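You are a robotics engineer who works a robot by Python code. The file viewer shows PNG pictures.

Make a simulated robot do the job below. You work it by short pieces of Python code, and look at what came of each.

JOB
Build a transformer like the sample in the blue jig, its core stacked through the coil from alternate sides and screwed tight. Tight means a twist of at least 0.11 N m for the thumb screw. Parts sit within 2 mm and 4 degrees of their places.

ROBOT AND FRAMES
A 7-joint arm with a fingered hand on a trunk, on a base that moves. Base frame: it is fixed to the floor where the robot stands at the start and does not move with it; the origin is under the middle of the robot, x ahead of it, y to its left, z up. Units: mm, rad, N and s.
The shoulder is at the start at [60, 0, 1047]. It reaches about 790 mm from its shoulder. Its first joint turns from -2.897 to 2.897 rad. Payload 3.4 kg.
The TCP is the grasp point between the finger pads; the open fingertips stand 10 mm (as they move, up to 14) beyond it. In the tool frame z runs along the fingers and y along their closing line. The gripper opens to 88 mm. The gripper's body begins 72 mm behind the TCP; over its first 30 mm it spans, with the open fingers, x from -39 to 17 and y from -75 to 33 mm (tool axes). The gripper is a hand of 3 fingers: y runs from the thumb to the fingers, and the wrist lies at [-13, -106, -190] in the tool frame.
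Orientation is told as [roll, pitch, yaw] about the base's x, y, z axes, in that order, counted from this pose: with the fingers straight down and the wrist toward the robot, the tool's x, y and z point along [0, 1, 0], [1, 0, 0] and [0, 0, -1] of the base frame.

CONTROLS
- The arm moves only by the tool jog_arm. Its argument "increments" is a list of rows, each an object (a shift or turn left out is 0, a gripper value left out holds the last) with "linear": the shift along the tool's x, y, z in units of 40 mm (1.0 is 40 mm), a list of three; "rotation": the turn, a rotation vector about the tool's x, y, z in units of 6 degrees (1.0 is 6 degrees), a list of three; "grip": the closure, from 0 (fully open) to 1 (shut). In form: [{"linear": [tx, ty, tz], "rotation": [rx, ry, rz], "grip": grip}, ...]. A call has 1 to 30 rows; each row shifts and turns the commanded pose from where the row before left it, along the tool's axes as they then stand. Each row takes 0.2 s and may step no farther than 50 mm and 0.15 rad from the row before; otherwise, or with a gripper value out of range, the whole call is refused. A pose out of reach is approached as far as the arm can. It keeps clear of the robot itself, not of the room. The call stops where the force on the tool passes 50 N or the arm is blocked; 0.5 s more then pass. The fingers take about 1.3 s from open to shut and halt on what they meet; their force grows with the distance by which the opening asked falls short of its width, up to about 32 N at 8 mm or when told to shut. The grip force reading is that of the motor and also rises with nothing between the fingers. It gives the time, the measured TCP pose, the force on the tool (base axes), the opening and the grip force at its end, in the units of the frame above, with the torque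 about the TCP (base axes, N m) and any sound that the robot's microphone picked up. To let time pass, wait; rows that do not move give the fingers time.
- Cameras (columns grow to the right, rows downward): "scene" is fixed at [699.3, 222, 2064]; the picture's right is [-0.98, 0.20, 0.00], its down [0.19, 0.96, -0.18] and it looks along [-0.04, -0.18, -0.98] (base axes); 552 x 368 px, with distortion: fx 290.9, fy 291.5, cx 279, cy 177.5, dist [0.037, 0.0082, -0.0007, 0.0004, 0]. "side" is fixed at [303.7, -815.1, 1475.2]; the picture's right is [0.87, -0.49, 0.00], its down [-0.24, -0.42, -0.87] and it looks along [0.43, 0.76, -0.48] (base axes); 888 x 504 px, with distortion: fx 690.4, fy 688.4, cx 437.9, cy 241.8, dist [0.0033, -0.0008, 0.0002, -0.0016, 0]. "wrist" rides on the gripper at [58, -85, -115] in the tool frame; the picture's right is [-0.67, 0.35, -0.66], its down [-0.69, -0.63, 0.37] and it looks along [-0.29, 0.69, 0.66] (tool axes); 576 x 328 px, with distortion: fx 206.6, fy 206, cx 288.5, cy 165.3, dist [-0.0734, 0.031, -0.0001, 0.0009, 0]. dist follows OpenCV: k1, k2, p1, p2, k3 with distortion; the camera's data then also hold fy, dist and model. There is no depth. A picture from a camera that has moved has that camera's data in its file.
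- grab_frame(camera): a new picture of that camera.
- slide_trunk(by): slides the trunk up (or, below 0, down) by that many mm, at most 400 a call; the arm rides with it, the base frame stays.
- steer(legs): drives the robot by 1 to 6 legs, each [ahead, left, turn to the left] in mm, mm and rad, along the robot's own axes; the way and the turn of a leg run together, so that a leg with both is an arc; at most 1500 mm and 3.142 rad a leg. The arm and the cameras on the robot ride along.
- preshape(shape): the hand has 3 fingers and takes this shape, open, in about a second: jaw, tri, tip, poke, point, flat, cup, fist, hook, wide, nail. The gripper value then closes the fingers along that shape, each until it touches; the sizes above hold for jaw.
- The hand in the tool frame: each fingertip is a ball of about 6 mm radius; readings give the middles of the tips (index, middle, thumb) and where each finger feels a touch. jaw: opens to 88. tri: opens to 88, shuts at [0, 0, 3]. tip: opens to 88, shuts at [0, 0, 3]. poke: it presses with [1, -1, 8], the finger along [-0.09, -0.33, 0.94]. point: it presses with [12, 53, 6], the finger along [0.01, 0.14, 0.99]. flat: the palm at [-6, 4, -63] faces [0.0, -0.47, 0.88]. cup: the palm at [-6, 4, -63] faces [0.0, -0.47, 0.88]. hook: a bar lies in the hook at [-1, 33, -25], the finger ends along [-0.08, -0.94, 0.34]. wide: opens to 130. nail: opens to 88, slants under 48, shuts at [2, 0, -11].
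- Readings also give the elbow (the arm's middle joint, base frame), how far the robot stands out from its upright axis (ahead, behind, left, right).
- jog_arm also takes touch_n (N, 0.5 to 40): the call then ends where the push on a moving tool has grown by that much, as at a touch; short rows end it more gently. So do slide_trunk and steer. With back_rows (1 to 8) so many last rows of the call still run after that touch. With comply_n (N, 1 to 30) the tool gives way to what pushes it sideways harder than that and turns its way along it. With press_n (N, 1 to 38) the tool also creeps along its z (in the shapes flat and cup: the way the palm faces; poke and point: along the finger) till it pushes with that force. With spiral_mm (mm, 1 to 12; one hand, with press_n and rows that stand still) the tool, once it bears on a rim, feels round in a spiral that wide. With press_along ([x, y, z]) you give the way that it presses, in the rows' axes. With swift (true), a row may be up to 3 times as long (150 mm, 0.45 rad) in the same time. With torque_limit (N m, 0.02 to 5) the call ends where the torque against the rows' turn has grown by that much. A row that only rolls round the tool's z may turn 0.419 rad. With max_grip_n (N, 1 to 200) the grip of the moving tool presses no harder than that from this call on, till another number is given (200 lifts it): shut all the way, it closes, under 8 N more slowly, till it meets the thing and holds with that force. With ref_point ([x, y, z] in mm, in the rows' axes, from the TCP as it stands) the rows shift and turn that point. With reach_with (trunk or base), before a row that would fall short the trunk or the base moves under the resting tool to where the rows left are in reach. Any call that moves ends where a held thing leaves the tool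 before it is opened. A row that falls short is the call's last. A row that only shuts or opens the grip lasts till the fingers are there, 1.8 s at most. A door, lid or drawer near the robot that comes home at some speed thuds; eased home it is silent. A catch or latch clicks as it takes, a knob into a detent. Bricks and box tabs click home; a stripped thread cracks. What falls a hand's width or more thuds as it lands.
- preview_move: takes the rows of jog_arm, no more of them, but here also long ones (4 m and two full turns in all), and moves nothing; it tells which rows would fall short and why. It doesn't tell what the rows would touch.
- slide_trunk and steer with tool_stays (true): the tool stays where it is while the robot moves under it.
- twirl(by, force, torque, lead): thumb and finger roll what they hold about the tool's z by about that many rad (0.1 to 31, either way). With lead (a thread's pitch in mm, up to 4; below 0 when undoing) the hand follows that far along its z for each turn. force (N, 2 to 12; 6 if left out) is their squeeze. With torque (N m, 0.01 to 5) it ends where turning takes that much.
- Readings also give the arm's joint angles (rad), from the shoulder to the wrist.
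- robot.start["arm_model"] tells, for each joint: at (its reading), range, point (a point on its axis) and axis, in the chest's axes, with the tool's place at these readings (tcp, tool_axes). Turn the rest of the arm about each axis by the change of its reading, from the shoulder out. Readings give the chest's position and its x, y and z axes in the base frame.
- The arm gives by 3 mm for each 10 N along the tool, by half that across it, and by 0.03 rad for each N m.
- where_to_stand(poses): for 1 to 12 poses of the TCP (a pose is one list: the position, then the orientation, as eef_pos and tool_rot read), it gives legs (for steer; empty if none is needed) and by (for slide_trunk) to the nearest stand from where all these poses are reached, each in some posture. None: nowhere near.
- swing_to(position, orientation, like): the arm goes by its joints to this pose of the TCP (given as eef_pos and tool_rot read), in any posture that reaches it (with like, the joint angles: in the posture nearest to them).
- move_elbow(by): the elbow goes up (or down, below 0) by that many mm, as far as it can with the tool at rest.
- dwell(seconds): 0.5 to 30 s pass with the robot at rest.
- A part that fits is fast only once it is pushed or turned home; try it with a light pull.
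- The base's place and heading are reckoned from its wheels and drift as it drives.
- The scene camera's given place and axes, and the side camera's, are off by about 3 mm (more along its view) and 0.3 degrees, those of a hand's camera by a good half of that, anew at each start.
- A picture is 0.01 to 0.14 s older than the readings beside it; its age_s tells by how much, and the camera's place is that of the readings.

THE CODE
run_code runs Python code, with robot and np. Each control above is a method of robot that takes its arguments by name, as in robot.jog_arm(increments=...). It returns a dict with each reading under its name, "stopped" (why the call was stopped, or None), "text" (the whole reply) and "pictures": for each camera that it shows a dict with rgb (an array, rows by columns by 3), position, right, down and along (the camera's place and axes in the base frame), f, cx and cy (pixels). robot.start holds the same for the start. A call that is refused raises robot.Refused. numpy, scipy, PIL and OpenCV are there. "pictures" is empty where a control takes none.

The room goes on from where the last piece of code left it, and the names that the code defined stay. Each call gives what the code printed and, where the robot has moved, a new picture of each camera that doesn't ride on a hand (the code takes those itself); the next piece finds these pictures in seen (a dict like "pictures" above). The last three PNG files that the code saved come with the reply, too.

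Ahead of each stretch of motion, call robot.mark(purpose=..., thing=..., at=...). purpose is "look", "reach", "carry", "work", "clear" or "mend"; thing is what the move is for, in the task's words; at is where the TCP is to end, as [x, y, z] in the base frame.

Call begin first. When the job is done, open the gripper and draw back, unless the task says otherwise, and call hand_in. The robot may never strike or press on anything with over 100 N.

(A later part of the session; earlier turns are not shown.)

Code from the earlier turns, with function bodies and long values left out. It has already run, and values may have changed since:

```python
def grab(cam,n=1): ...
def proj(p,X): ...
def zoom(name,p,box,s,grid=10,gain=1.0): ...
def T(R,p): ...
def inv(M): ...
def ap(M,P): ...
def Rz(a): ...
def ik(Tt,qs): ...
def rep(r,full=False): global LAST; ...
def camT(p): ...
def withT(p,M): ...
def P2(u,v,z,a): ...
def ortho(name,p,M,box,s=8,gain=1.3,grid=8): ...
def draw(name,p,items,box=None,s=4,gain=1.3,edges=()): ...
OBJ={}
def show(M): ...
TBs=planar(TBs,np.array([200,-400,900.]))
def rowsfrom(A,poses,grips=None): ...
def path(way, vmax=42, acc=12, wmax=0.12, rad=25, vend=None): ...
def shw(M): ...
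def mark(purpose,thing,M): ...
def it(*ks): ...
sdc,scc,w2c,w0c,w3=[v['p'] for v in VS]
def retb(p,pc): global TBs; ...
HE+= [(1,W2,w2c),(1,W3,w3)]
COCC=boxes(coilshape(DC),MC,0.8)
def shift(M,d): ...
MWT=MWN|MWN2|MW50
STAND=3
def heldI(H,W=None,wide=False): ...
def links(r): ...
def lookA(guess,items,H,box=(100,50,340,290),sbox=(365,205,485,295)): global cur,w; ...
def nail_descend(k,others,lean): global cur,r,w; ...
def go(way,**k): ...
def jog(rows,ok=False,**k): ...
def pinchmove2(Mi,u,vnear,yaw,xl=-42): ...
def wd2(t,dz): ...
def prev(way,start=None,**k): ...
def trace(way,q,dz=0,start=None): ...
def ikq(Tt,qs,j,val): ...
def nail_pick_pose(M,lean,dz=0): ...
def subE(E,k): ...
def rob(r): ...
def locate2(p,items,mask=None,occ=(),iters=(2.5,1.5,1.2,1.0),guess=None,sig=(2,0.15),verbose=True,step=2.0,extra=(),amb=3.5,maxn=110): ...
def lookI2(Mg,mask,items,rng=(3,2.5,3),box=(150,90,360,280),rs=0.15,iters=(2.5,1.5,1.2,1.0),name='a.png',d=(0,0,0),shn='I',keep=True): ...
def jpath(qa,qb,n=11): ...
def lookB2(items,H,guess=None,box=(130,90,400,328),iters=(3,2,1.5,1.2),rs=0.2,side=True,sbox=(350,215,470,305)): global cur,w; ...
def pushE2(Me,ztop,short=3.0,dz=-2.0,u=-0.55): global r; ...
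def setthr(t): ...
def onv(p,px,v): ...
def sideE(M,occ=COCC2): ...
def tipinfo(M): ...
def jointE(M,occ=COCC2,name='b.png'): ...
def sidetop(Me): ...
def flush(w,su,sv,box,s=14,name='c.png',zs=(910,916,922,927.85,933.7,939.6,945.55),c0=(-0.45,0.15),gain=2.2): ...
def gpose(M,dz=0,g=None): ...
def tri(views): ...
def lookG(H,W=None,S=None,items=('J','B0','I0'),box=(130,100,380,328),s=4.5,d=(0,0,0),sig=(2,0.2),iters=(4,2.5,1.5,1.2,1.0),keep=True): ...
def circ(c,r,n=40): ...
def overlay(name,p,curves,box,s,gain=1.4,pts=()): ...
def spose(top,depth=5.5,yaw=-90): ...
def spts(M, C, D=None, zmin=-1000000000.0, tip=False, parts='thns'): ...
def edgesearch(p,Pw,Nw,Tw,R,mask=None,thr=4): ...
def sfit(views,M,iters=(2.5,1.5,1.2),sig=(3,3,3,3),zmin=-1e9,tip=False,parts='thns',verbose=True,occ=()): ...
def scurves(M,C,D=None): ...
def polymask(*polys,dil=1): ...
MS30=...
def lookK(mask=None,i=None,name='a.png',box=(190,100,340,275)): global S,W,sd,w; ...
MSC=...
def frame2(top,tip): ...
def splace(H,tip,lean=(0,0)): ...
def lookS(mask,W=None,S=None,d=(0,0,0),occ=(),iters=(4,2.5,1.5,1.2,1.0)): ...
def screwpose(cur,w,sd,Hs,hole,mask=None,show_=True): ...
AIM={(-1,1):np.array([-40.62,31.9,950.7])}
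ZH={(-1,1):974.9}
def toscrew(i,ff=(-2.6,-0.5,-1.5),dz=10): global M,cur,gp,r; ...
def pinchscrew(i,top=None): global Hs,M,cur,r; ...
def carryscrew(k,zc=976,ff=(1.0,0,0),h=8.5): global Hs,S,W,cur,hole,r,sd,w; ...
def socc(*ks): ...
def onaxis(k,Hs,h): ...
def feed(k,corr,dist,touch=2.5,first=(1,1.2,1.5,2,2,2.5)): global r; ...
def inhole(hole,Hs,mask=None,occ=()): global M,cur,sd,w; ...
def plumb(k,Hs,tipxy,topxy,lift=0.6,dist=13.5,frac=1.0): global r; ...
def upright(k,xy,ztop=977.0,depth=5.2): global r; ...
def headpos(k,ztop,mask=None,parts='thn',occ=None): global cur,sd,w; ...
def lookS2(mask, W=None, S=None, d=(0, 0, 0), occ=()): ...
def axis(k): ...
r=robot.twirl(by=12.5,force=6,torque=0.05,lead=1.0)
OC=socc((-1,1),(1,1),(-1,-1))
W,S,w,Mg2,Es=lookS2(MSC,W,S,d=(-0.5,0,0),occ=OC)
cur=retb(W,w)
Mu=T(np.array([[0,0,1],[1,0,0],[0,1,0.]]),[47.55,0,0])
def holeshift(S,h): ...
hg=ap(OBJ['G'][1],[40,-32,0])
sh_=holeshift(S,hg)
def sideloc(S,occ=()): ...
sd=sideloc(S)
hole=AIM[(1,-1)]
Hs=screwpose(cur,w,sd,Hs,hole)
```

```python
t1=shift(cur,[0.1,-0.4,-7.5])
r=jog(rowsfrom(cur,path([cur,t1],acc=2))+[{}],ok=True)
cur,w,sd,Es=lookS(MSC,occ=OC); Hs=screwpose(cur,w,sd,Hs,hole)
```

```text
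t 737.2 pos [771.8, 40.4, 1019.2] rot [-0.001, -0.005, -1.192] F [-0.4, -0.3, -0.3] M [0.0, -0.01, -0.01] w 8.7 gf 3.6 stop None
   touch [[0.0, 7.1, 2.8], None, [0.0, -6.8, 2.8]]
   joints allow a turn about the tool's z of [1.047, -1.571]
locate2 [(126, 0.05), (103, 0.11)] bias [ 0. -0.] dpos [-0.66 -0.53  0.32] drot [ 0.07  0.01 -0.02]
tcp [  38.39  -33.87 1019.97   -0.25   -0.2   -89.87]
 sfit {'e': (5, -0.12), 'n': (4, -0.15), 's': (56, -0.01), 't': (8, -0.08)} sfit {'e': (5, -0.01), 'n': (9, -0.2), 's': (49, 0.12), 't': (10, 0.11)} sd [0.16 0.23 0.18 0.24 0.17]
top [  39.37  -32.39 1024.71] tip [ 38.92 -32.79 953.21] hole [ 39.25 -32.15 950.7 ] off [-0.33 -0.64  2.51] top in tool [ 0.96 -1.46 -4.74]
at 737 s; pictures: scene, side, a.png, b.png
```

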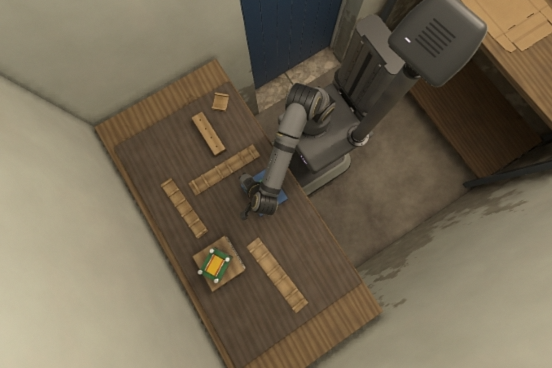

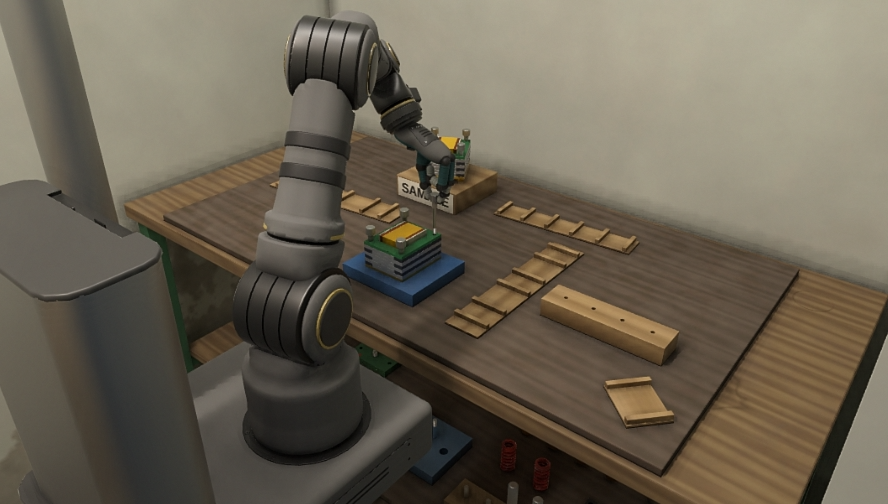

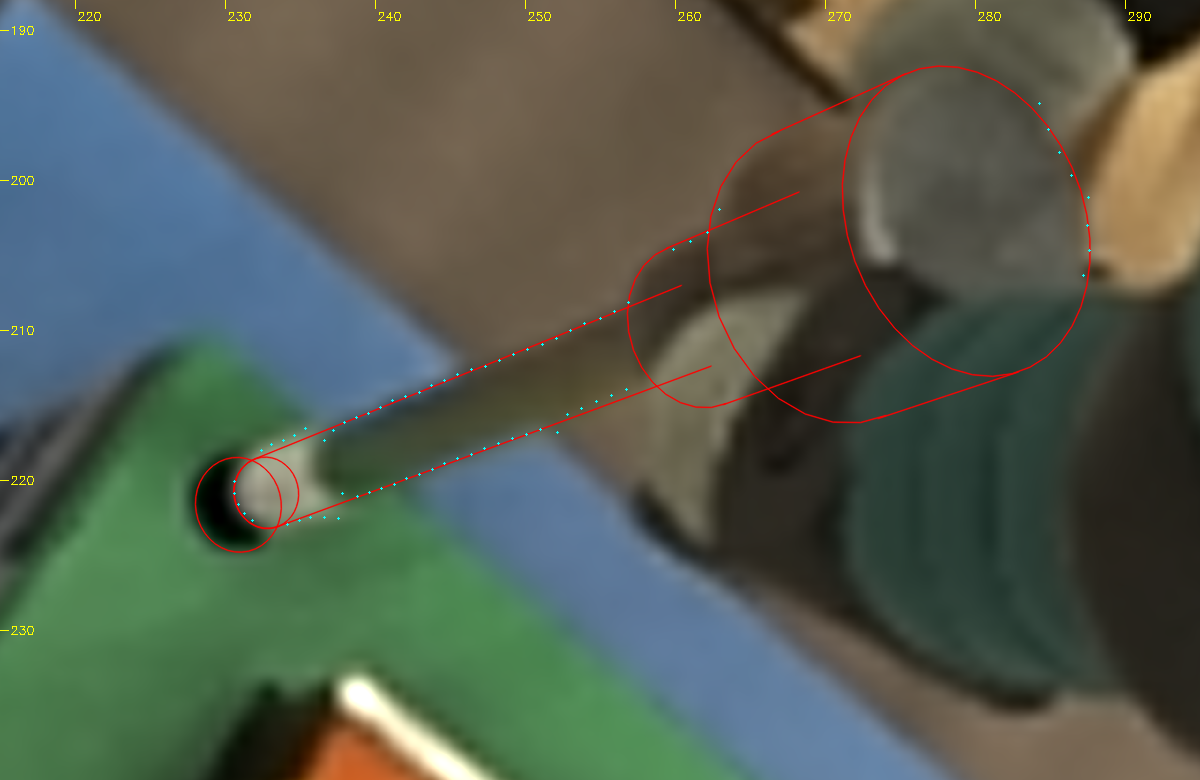

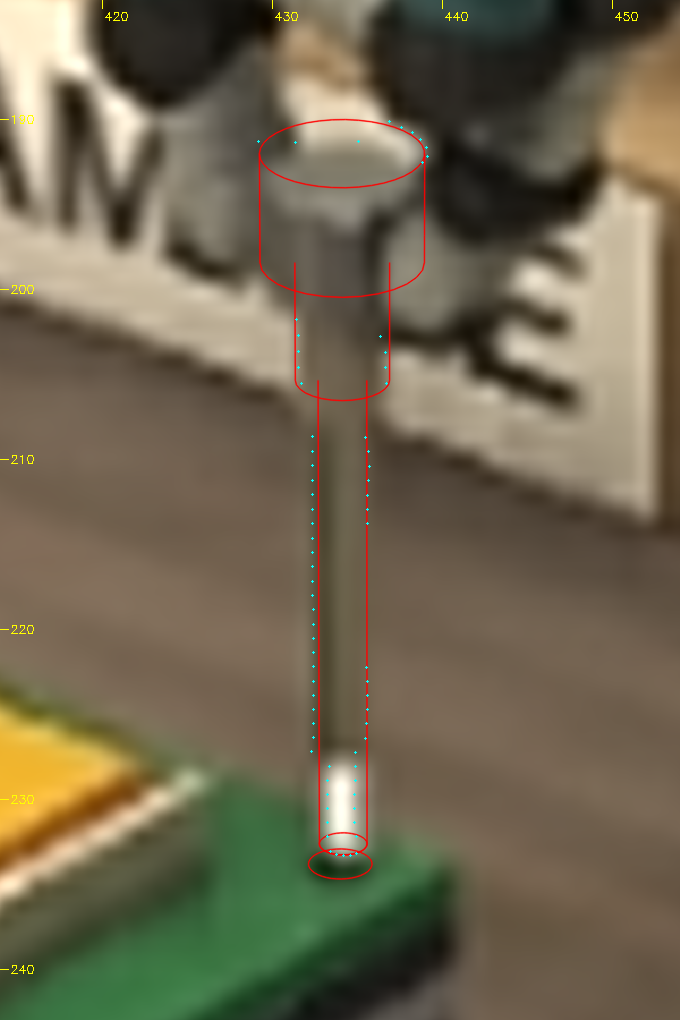

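```python
Hs=frame2([0.4,-0.7,-3.7],[0.4,-1.0,67.8])
feed((1,-1),[0.4,0.75,-0.2],49.0,touch=2.6)
Hs=inhole(hole,Hs,occ=OC)
```

```text
t 742.2 pos [771.2, 41.8, 971.0] rot [-0.001, -0.005, -1.192] F [1.3, 2.0, 0.0] M [0.03, -0.01, -0.04] w 10.0 gf 6.1 stop stopped in row 23: the force on the tool changed by as much as was asked; the commanded pose now lies on the row's line, as far along as the tool got
   touch [[0.9, 8.1, 3.0], None, [-0.3, -7.4, 2.8]]
   joints allow a turn about the tool's z of [1.571, -1.571]
   stopped in row 23 the force on the tool changed by as much as was asked; the commanded pose now lies on the row's line, as far along as the tool got
locate2 [(86, 0.04), (56, 0.14)] bias [-0.01 -0.  ] dpos [0.17 1.01 0.2 ] drot [0.04 0.06 0.07]
tcp [ 38.7  -31.9  973.49  -0.14  -0.14 -89.94]
 sfit {'n': (2, 0.89), 't': (5, 0.65)} sfit {'n': (9, -0.4), 't': (16, -0.42)} sd [0.49 0.36 0.33 1.6  2.17]
[ 39.34 -31.59 976.99   0.12  -3.21   0.05] at frame [1.56 0.62 0.04] tip [ 43.34 -31.44 905.61] in tool [   0.63   -0.3    -3.51 -179.74    3.35    0.02]
at 742 s; pictures: scene, side, a.png, b.png
```

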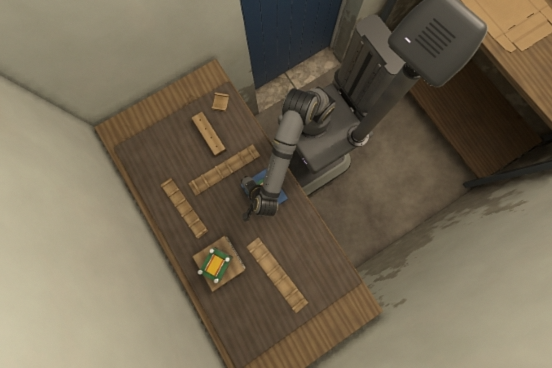

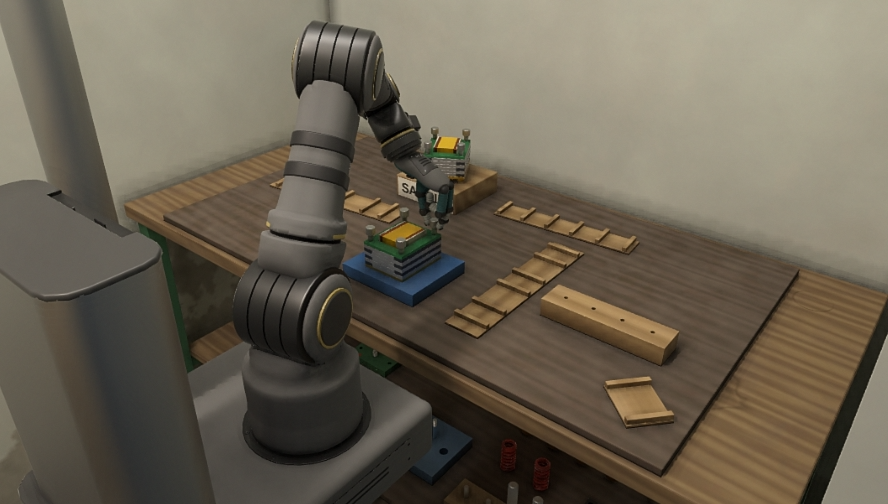

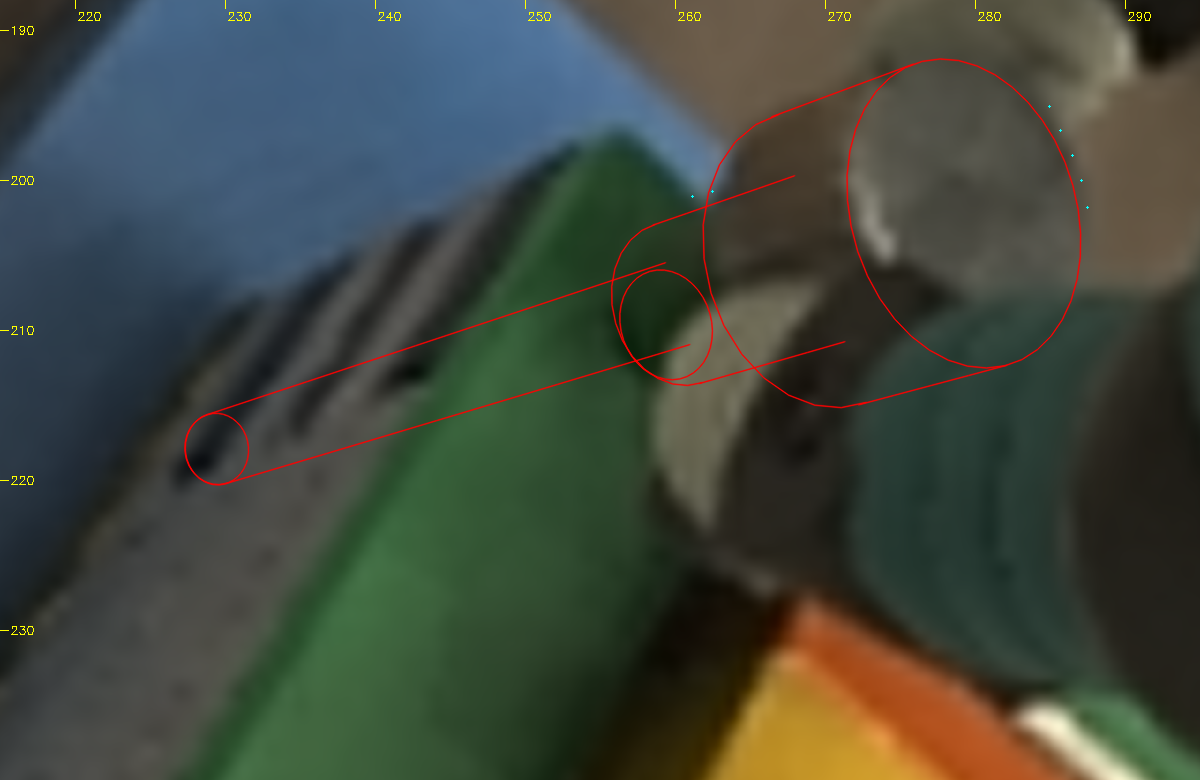

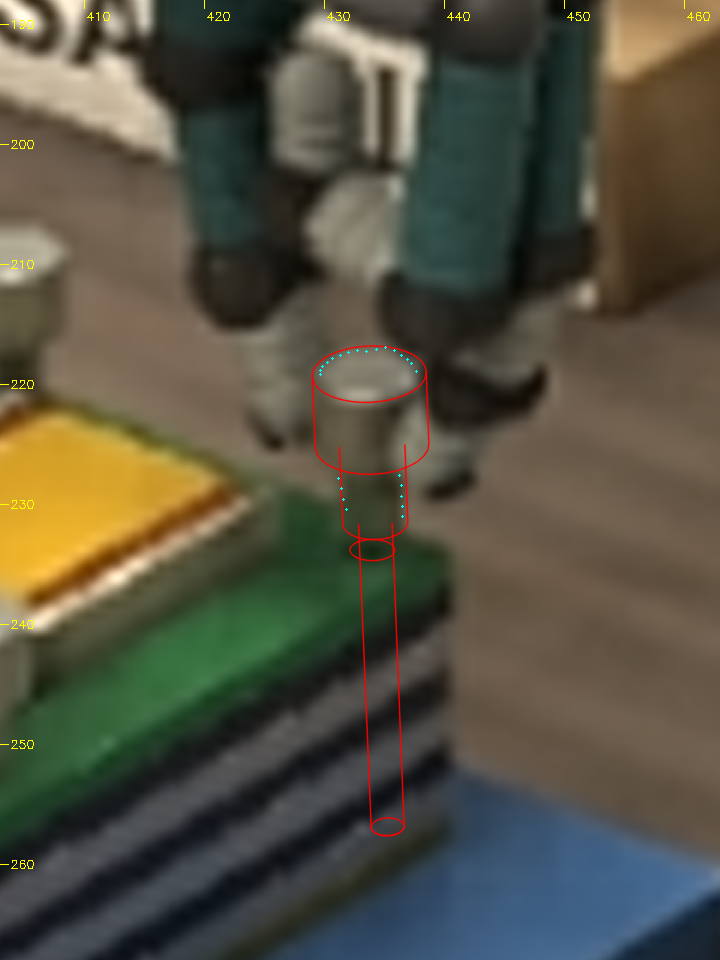

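```python
ZH[(1,-1)]=977.0
tw=spose([39.6,-31.65,977.0],5.0); mark('work','thumb screw',shift(tw,[0,0,-2.5]))
r=jog(rowsfrom(cur,[cur,tw],[1-20/88]*2)+[{}],ok=True)
r=robot.twirl(by=25,force=6,torque=0.06,lead=0.8); rep(r); print(r['fingertips'])
M=headpos((1,-1),974.2); ZH[(1,-1)]=M[2,3]
```

```text
t 744.2 pos [772.2, 41.5, 973.6] rot [-0.001, -0.005, -1.192] F [-0.1, -1.3, -0.3] M [0.01, 0.0, 0.01] w 17.7 gf 0.1 stop None
   joints allow a turn about the tool's z of [1.571, -1.571]
t 814.1 pos [773.5, 41.7, 969.9] rot [0.01, -0.001, -1.901] F [-0.9, 0.2, -1.1] M [0.03, 0.01, -0.02] w 18.9 gf 0.1 stop the twist at the wrist rose to the torque asked for
   mean force [0.45, -0.39, 0.08]
   fingers rolled 18.762
   strokes 28
[[0.3, 15.2, 3.1], [-7.0, -1.4, -41.5], [-1.7, -14.6, 2.2]]
locate2 [(117, 0.11), (53, 0.17)] bias [-0.02  0.  ] dpos [-1.12 -2.17  0.51] drot [ 0.06 -0.1   0.15]
tcp [  38.93  -33.14  971.04    0.55    0.3  -130.62]
 sfit {'h': (5, -0.18), 'n': (4, -0.15), 't': (9, -0.13)} sfit {'h': (5, -0.18), 'n': (5, -0.2), 't': (7, -0.21)} sd [0.29 0.23 0.29 0.43 0.49]
head [ 41.02 -31.67 975.25   0.1   -0.03   0.  ] in tool [ 0.67 -2.5  -4.19]
at 814 s; pictures: scene, side, a.png, b.png
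```

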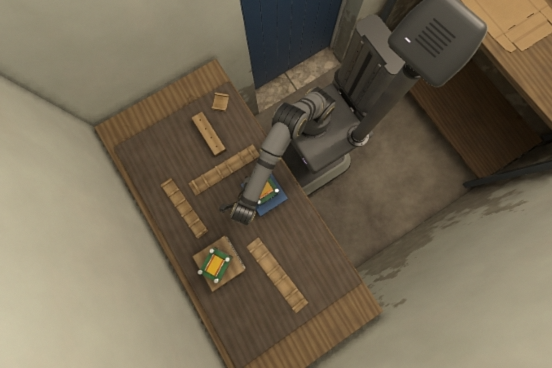

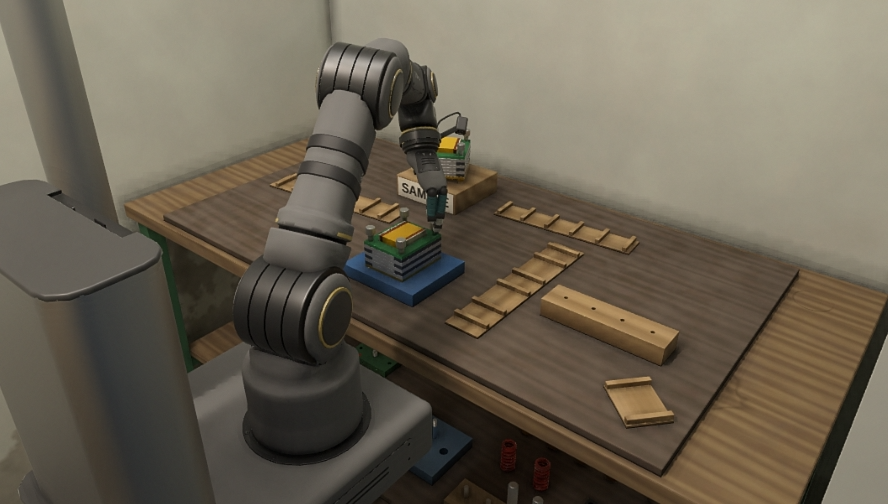

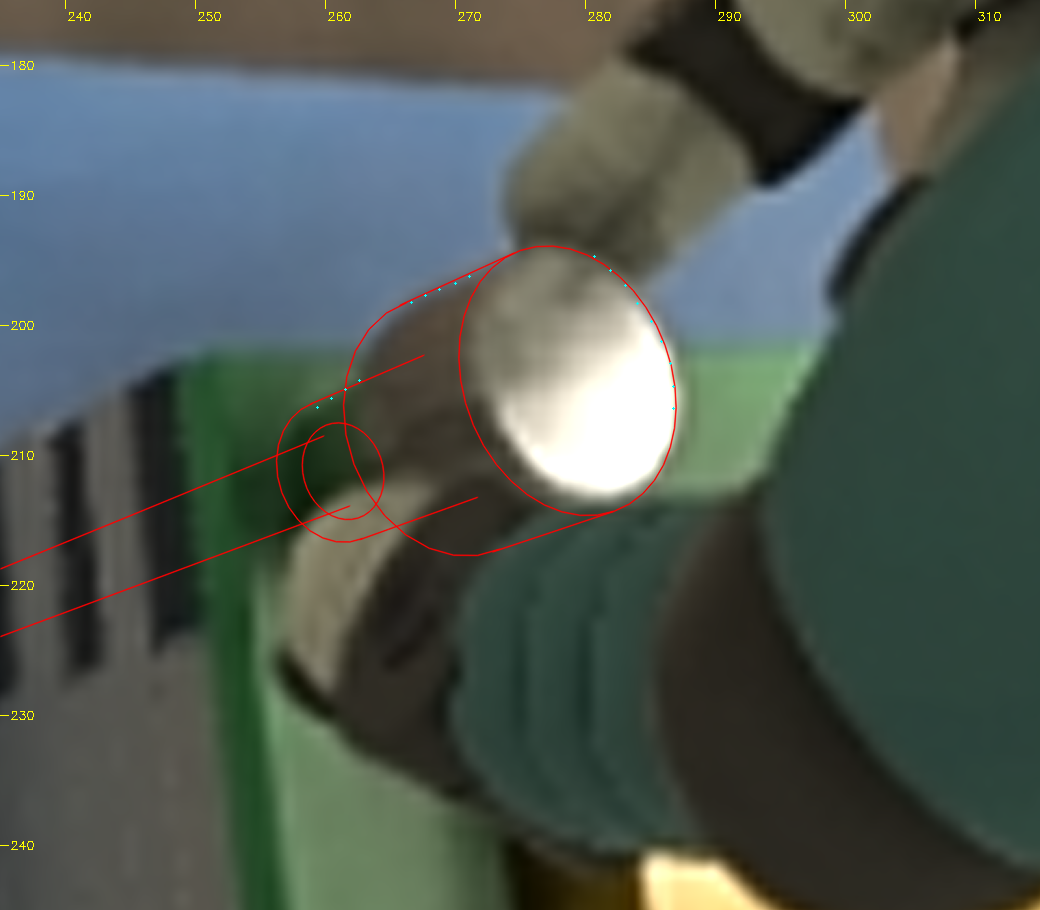

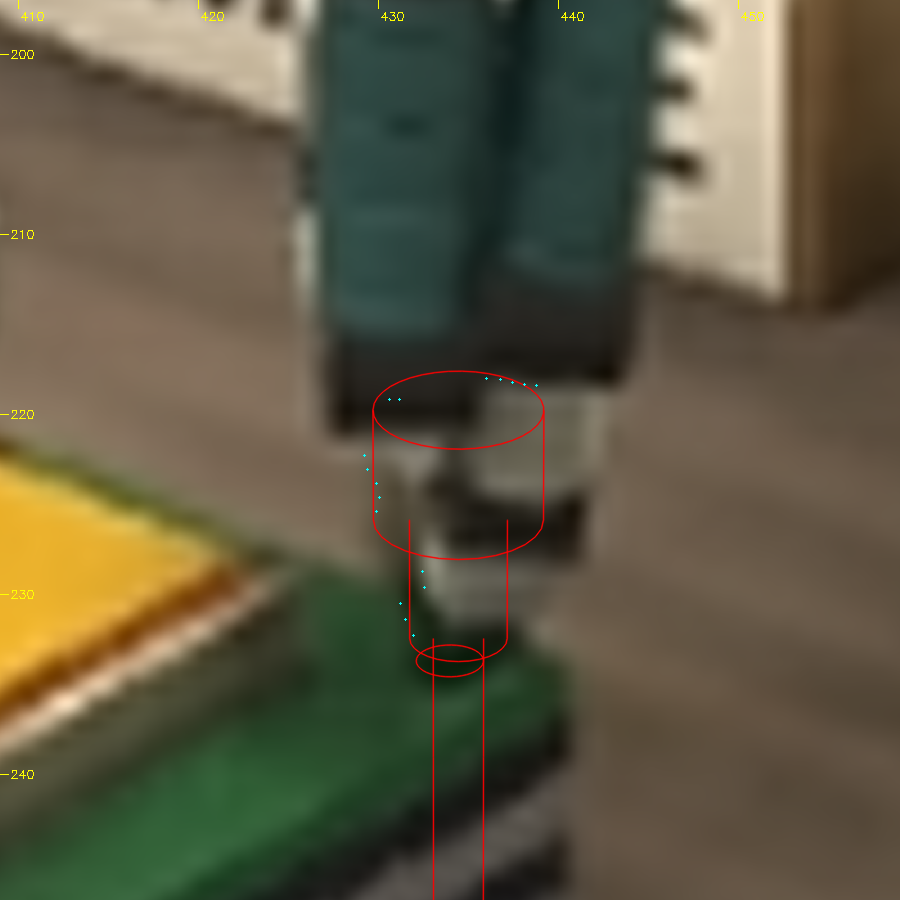

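```python
print(r['joint angles']); print(r['text'])
for a in (30,50,70,90): print(a,robot.preview_move(increments=[{'rotation':[0,0,a/6/10]}]*10)['text'][:200])
Cch=inv(TBs)@T(np.array(r['chest axes']).T,r['chest position']); qq=np.array(r['joint angles'])
for a in range(10,81,10):
    qq,e=ik(inv(Cch)@cur@T(Rz(np.radians(a)),[0,0,0]),qq); print(a,qq.round(2),round(e,1))
draw('a.png',w,it('J','G'),(100,100,400,328),4,edges=[])
```

```text
[-0.267, 0.62, 0.243, 1.365, -0.367, 1.787, 2.827]
time_s: 814.1
eef_pos: [773.5, 41.7, 969.9]
tool_rot: [0.01, -0.001, -1.901]
ft_force: [-0.9, 0.2, -1.1]
mean force: [0.45, -0.39, 0.08]
wrist_torque: [0.03, 0.01, -0.02]
gripper_width: 18.9
finger_force: 0.1
shape: tip
fingertips: [[0.3, 15.2, 3.1], [-7.0, -1.4, -41.5], [-1.7, -14.6, 2.2]]
joint angles: [-0.267, 0.62, 0.243, 1.365, -0.367, 1.787, 2.827]
elbow: [606.3, -86.4, 1246.3]
trunk travel left (down, up): [-528.0, 62.0]
robot x, y, heading: [412.8, -219.2, 0.378]
stands out: [563.0, 270.0, 281.0, 281.0]
chest position: [411.5, -220.7, 1054.3]
chest axes: [[0.93, 0.3677, 0.0], [-0.3677, 0.93, -0.0004], [-0.0002, 0.0004, 1.0]]
fingers rolled: 18.762
strokes: 28
stopped: the twist at the wrist rose to the torque asked for
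30 every row is in reach
fingertips at the last pose, as now bent (base frame): [[762.0, 31.0, 967.0], [770.0, 48.0, 1011.0], [784.0, 52.0, 968.0]]
50 every row is in reach
fingertips at the last pose, as now bent (base frame): [[759.0, 36.0, 967.0], [772.0, 49.0, 1011.0], [787.0, 48.0, 968.0]]
70 would fall short: row 8, 9, 10 (row 8: joint 6, 7 at its end (1 is at the shoulder); short by 2.0 mm and 0.07 rad; another posture of the arm reaches the last pose; with reach_with the robot looks for
90 would fall short: row 7, 8, 9, 10 (row 7: joint 6, 7 at its end (1 is at the shoulder); short by 2.0 mm and 0.175 rad; another posture of the arm reaches the last pose; with reach_with the robot looks
10 [-0.25  0.64  0.22  1.32 -0.27  1.82  2.95] 0.0
20 [-0.38  0.66 -0.01  1.28 -0.09  1.84  3.  ] 0.0
30 [-0.57  0.7  -0.37  1.25  0.16  1.86  3.  ] 0.0
40 [-0.73  0.79 -0.72  1.25  0.42  1.91  3.  ] 0.0
50 [-0.85  0.92 -1.04  1.26  0.69  2.    3.  ] 0.0
60 [-0.94  0.98 -1.24  1.37  0.87  2.01  3.  ] 13.2
70 [-0.99  1.03 -1.37  1.49  1.01  2.01  3.  ] 29.0
80 [-1.03  1.06 -1.46  1.61  1.12  2.01  3.  ] 46.2
at 814 s; pictures: scene, side, a.png
```

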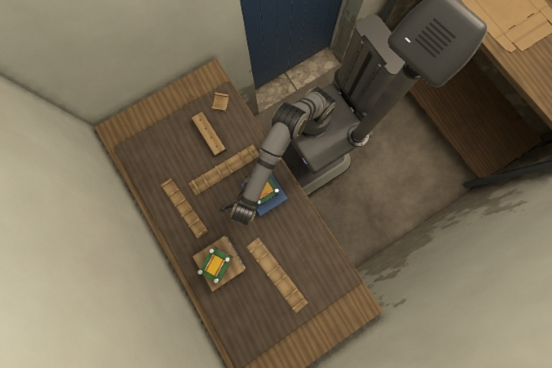

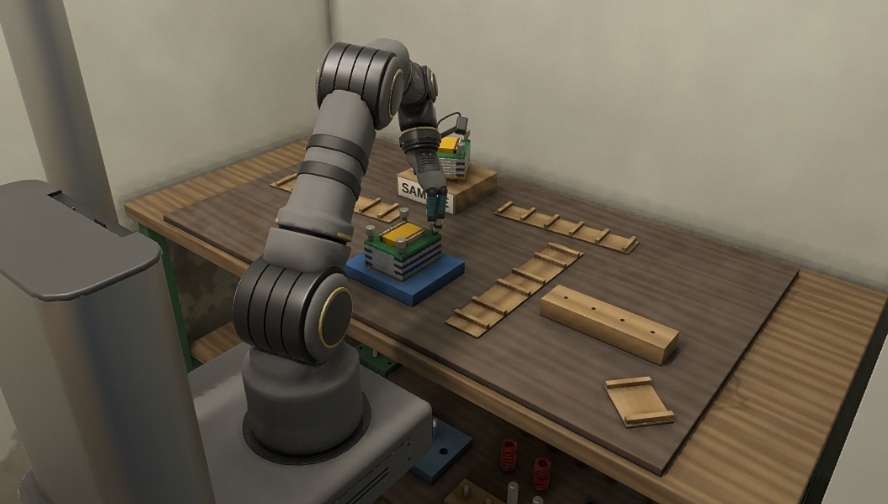

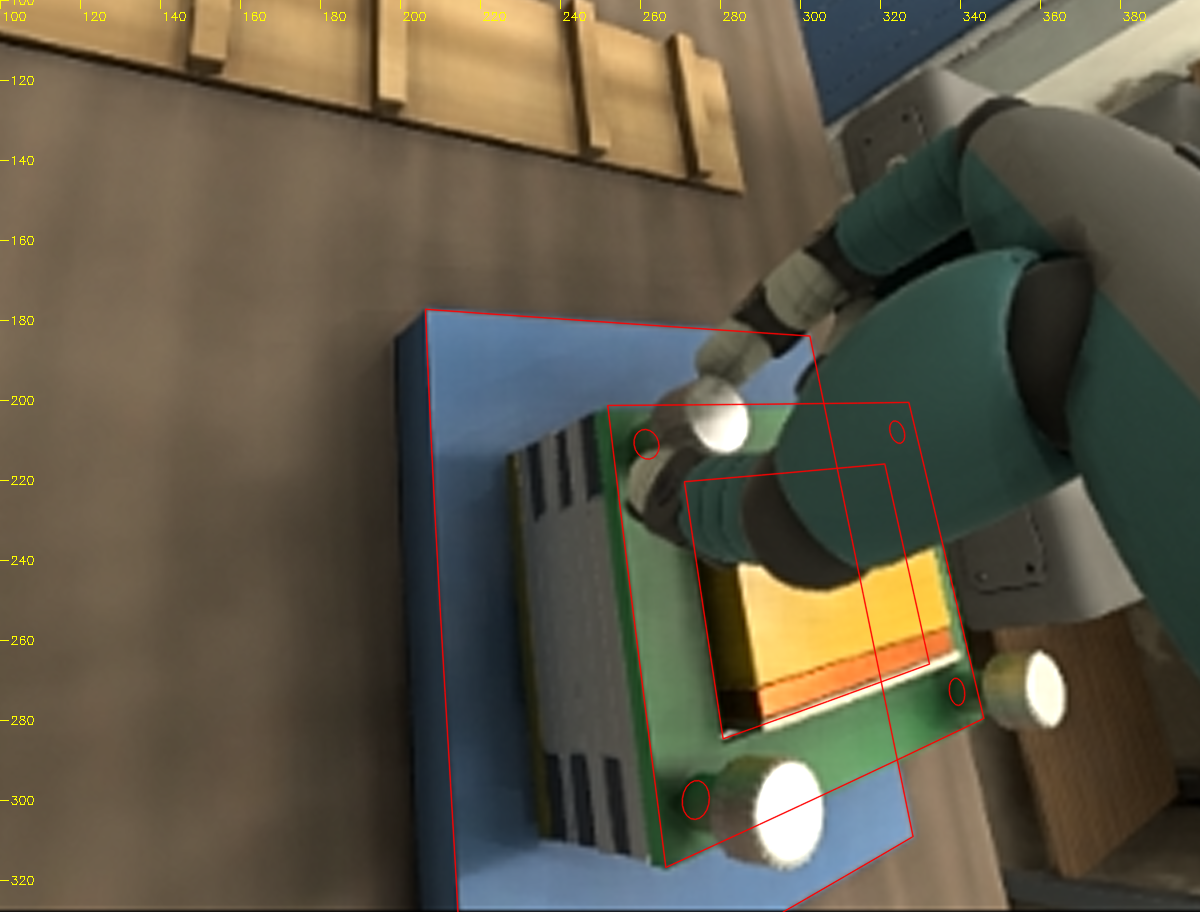

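```python
HEAD={(1,-1):np.array([39.65,-31.7]),(-1,-1):np.array([-40.3,-31.6]),(-1,1):np.array([-40.2,32.45]),(1,1):np.array([39.9,32.4])}
ZH[(1,-1)]=973.9
tw=spose([*HEAD[(1,-1)],973.9],4.5,yaw=-75); mark('work','thumb screw',tw)
ps=path([cur,tw],wmax=0.14,acc=14); 
r=jog(rowsfrom(cur,ps,[1-23/88]*len(ps))+[{}],ok=True); print(r['joint angles'],r['fingertips'])
sh_=np.array([0.12,-0.1])
M=headpos((1,-1),973.9)
```

```text
t 816.4 pos [773.7, 43.5, 971.6] rot [-0.008, -0.008, -0.932] F [0.2, -0.4, 0.5] M [0.0, 0.0, 0.0] w 24.1 gf 0.1 stop None
   joints allow a turn about the tool's z of [1.745, -1.222]
[-0.276, 0.335, 0.337, 1.796, -0.733, 1.368, 2.196] [[0.0, 18.1, 2.5], [-7.1, -2.8, -40.1], [-0.1, -17.7, 2.3]]
locate2 [(91, 0.15), (30, 0.11)] bias [0.01 0.  ] dpos [ 1.4  -0.1  -0.62] drot [ 0.09 -0.02 -0.13]
tcp [ 40.43 -31.89 972.72  -0.37  -0.15 -75.06]
 sfit {'h': (5, 0.22), 'n': (3, 0.48), 't': (8, 0.2)} sfit {'h': (4, -0.09), 'n': (6, -0.19), 't': (19, -0.22)} sd [0.19 0.21 0.25 0.49 0.54]
head [ 39.84 -31.3  974.74  -0.07  -0.23   0.  ] in tool [-0.43 -0.71 -2.02]
at 816 s; pictures: scene, side, a.png, b.png
```

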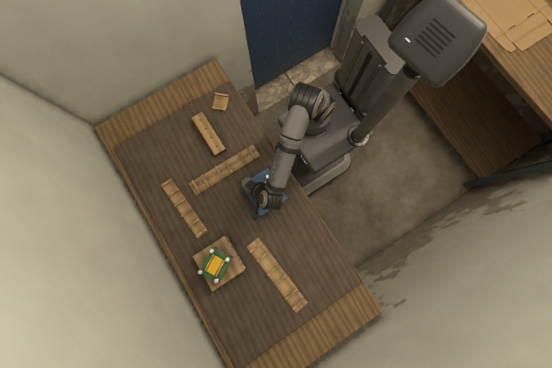

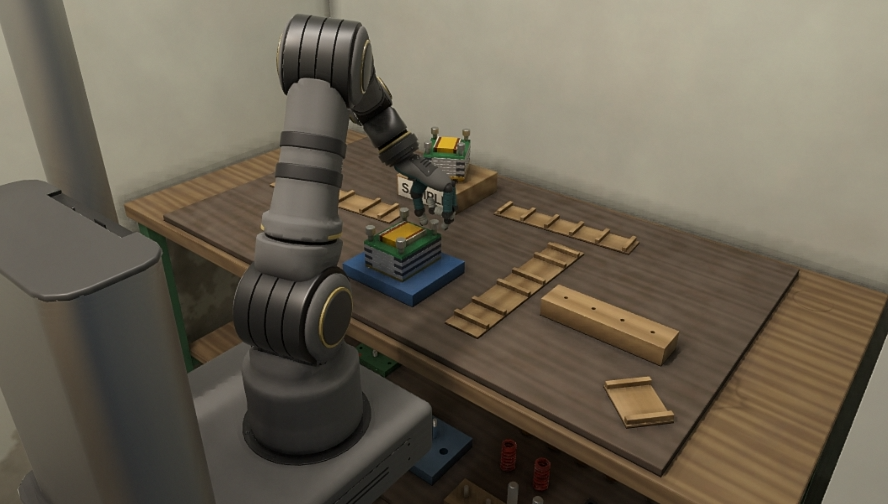

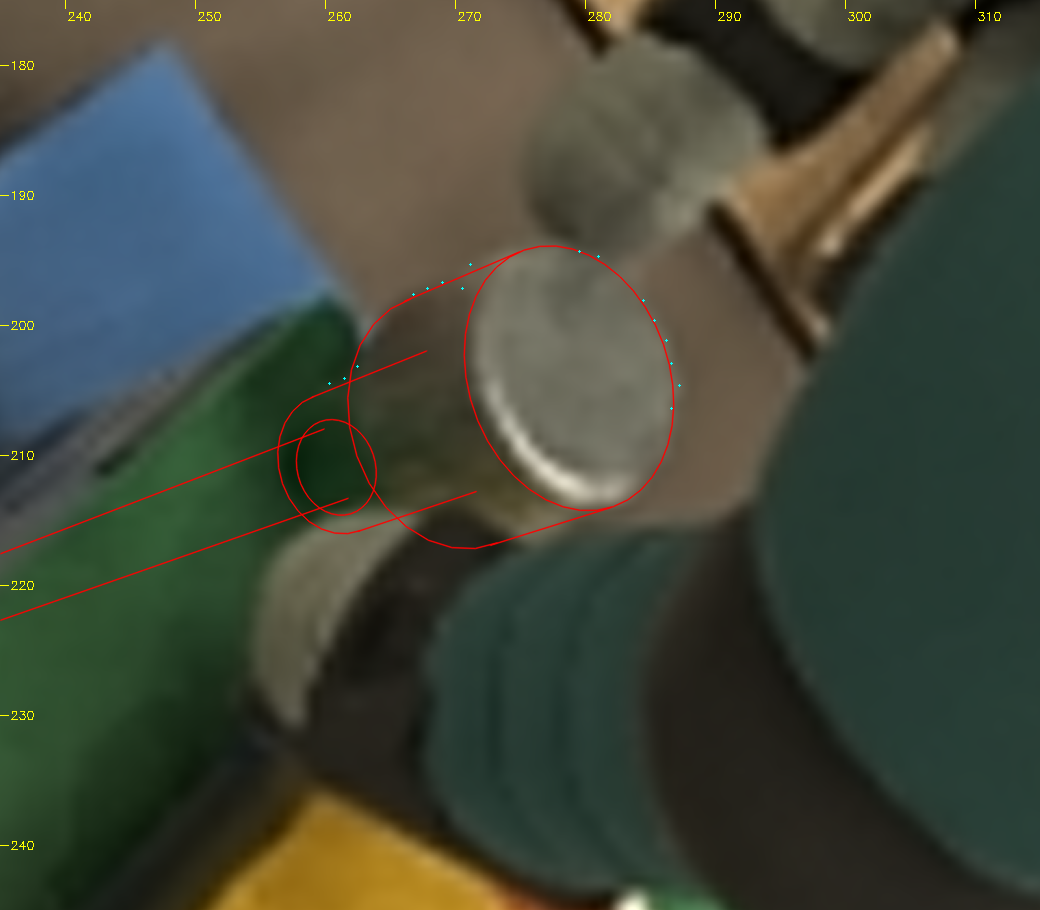

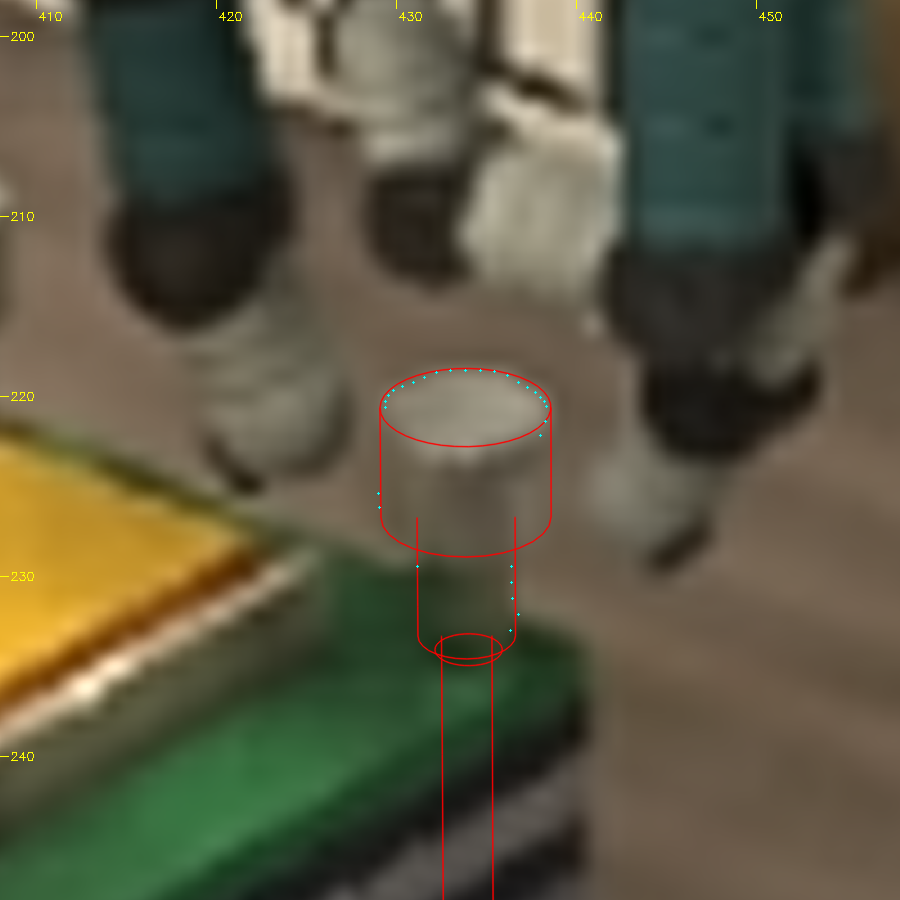

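```python
r=robot.twirl(by=4,force=12,torque=0.16,lead=0.3); rep(r); print(r['text'])
W=grab('wrist',6); S=grab('side',6); zoom('a.png',W,(180,130,360,300),6,gain=1.3); zoom('b.png',S,(335,165,475,305),7,gain=1.4)
```

```text
t 882.1 pos [769.7, 38.9, 970.9] rot [0.004, 0.003, -0.898] F [-0.3, 0.3, 1.1] M [0.0, 0.0, -0.02] w 37.0 gf 0.0 stop None
   mean force [-0.46, -2.2, -0.28]
   fingers rolled 3.997
   strokes 7
time_s: 882.1
eef_pos: [769.7, 38.9, 970.9]
tool_rot: [0.004, 0.003, -0.898]
ft_force: [-0.3, 0.3, 1.1]
mean force: [-0.46, -2.2, -0.28]
wrist_torque: [0.0, 0.0, -0.02]
gripper_width: 37.0
finger_force: 0.0
shape: tip
fingertips: [[0.2, 24.2, 2.2], [-6.8, -3.9, -40.8], [-0.3, -24.9, 2.8]]
joint angles: [-0.56, 0.278, 0.003, 1.852, -0.651, 1.272, 2.119]
elbow: [527.2, -114.0, 1293.3]
trunk travel left (down, up): [-528.0, 62.0]
robot x, y, heading: [412.8, -219.2, 0.378]
stands out: [474.0, 270.0, 281.0, 281.0]
chest position: [411.4, -220.8, 1054.3]
chest axes: [[0.93, 0.3677, 0.0002], [-0.3677, 0.93, -0.0004], [-0.0003, 0.0003, 1.0]]
fingers rolled: 3.997
strokes: 7
at 882 s; pictures: scene, side, a.png, b.png
```

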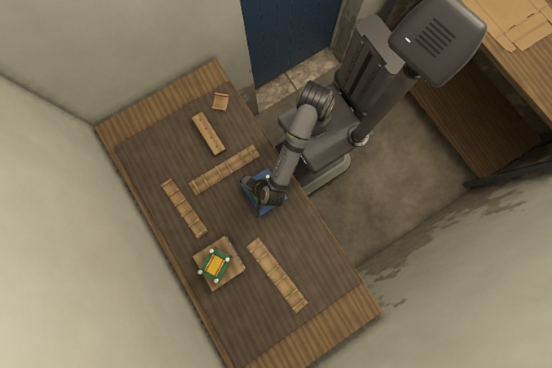

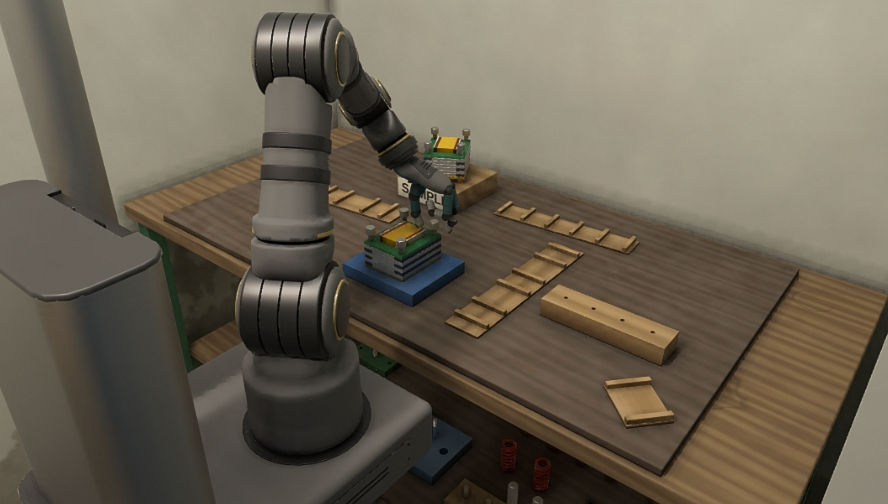

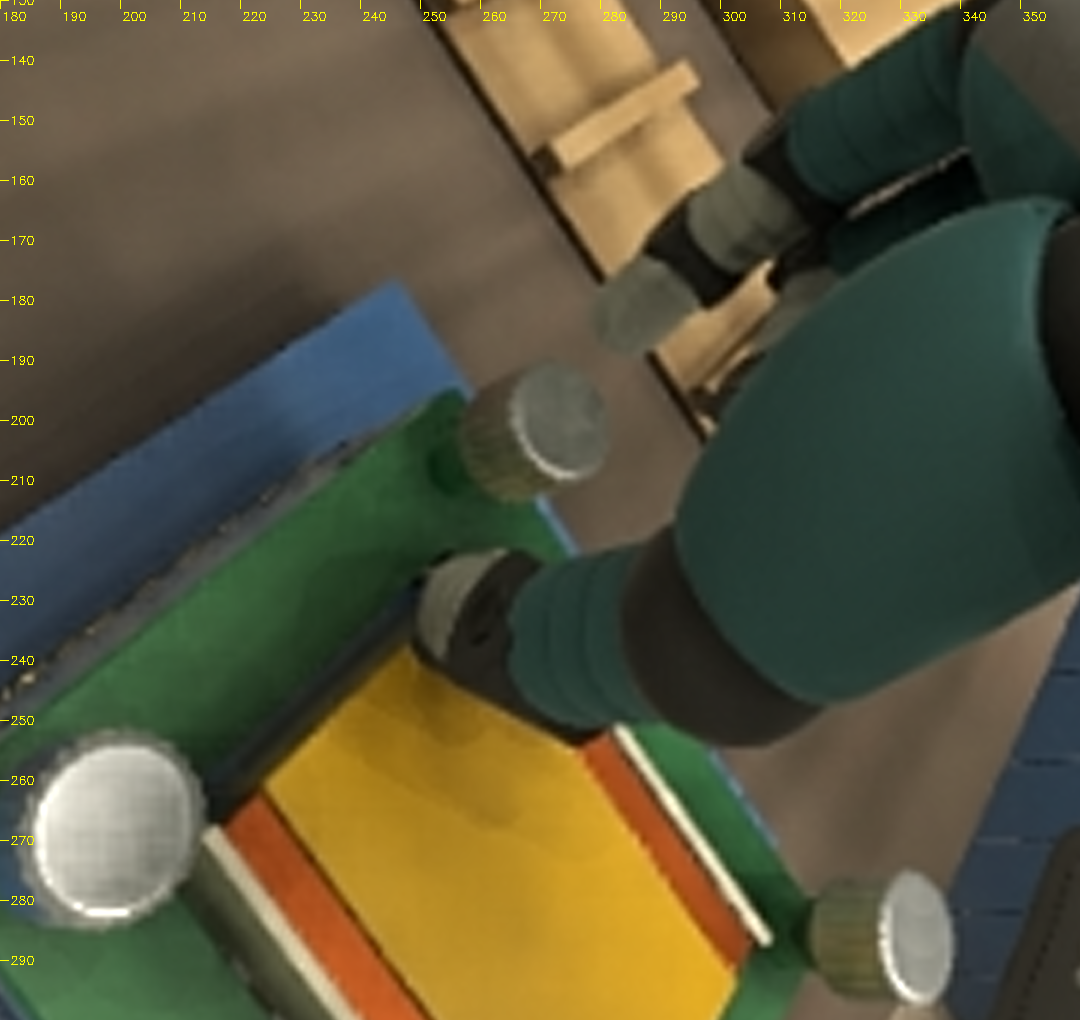

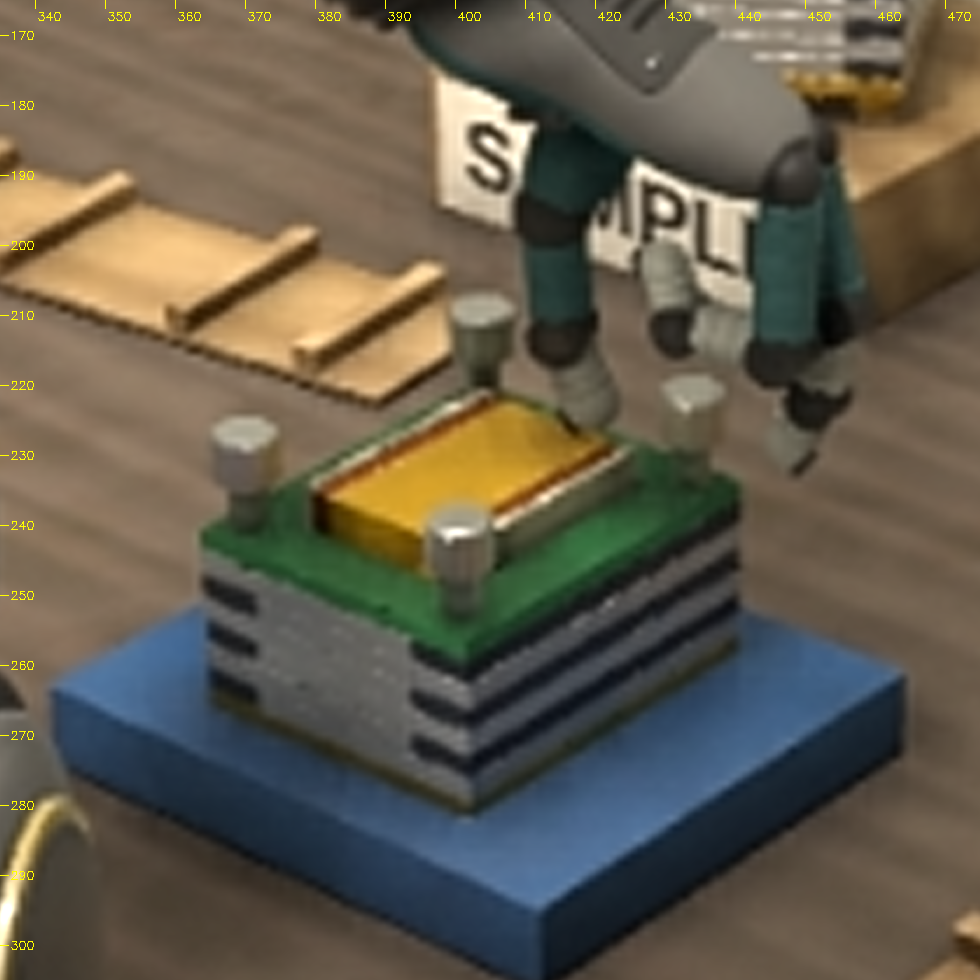

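```python
MS37=MS30|MWT
W,S,w,Mg2,Es=lookS2(MS37,W,S,occ=socc(*ZH))
cur=retb(W,w); HE.append((STAND,W,w)); print(shw(cur)); sd=sideloc(S)
for k in ZH:
    M,E2=sfit([(w,MS37,1),(sd,None,0.8)],P2(*HEAD[k],974.7,0),parts='thn',iters=(2.5,1.5,1.2),sig=(1,1,2,0.5),zmin=952,occ=COCC); print(k,show(M),'in tool',ap(inv(cur),M[:3,3]))
draw('a.png',w,it('J','G'),(100,140,380,328),4.5,edges=Es)
overlay('b.png',sd,sum([scurves(P2(*HEAD[k],974.7,0),sd['position'])[0:1] for k in ZH],[])+[ap(OBJ['G'][1],np.array([[-48,-40,0],[48,-40,0],[48,40,0],[-48,40,0],[-48,-40,0.]]))],(350,195,460,290),10)
```

```text
locate2 [(82, 0.07), (14, 0.16)] bias [0.03 0.  ] dpos [-1.03 -0.73 -2.66] drot [ 0.1   0.03 -0.02]
locate2 [(85, 0.07)] bias [0. 0.] dpos [-0.02  0.1  -0.07] drot [ 0.   -0.   -0.01]
fit n 30 mad 0.168 bias [0.41 0.  ] sd [   0.29    0.11 1000.    570.    570.      0.48]
G [ -0.25   0.01 950.7    0.     0.    -0.45]
[ 35.89 -37.04 968.95   0.1    0.46 -73.03]
 sfit {} sfit {'h': (12, 0.13), 'n': (8, 0.29), 't': (19, -0.02)} sd [0.72 0.72 0.59 0.5  0.49]
(-1, 1) [-39.96  32.25 974.78   0.12   0.03   0.  ] in tool [-52.32 -88.46  -5.21]
 sfit {'h': (8, 0.18), 'n': (5, 0.1), 't': (12, 0.03)} sfit {'h': (13, 0.06), 'n': (9, -0.38), 't': (19, -0.19)} sd [0.11 0.12 0.24 0.47 0.41]
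(1, 1) [ 40.25  32.57 975.55   0.19   0.     0.  ] in tool [ 24.5  -65.36  -6.03]
 sfit {'h': (3, 0.36), 'n': (2, 0.83), 't': (14, 0.29)} sfit {'h': (13, -0.04), 'n': (8, 0.2), 't': (19, 0.1)} sd [0.24 0.22 0.21 0.5  0.49]
(-1, -1) [-39.1  -31.36 974.17   0.15  -0.09   0.  ] in tool [-70.06 -27.37  -5.12]
 sfit {'h': (7, 0.31), 'n': (4, 0.29), 't': (5, 0.21)} sfit {'h': (8, -0.22), 'n': (5, -0.21), 't': (19, -0.26)} sd [0.18 0.22 0.28 0.48 0.46]
(1, -1) [ 40.79 -30.81 974.37   0.05   0.     0.  ] in tool [ 6.51 -4.57 -5.37]
at 882 s; pictures: a.png, b.png
```

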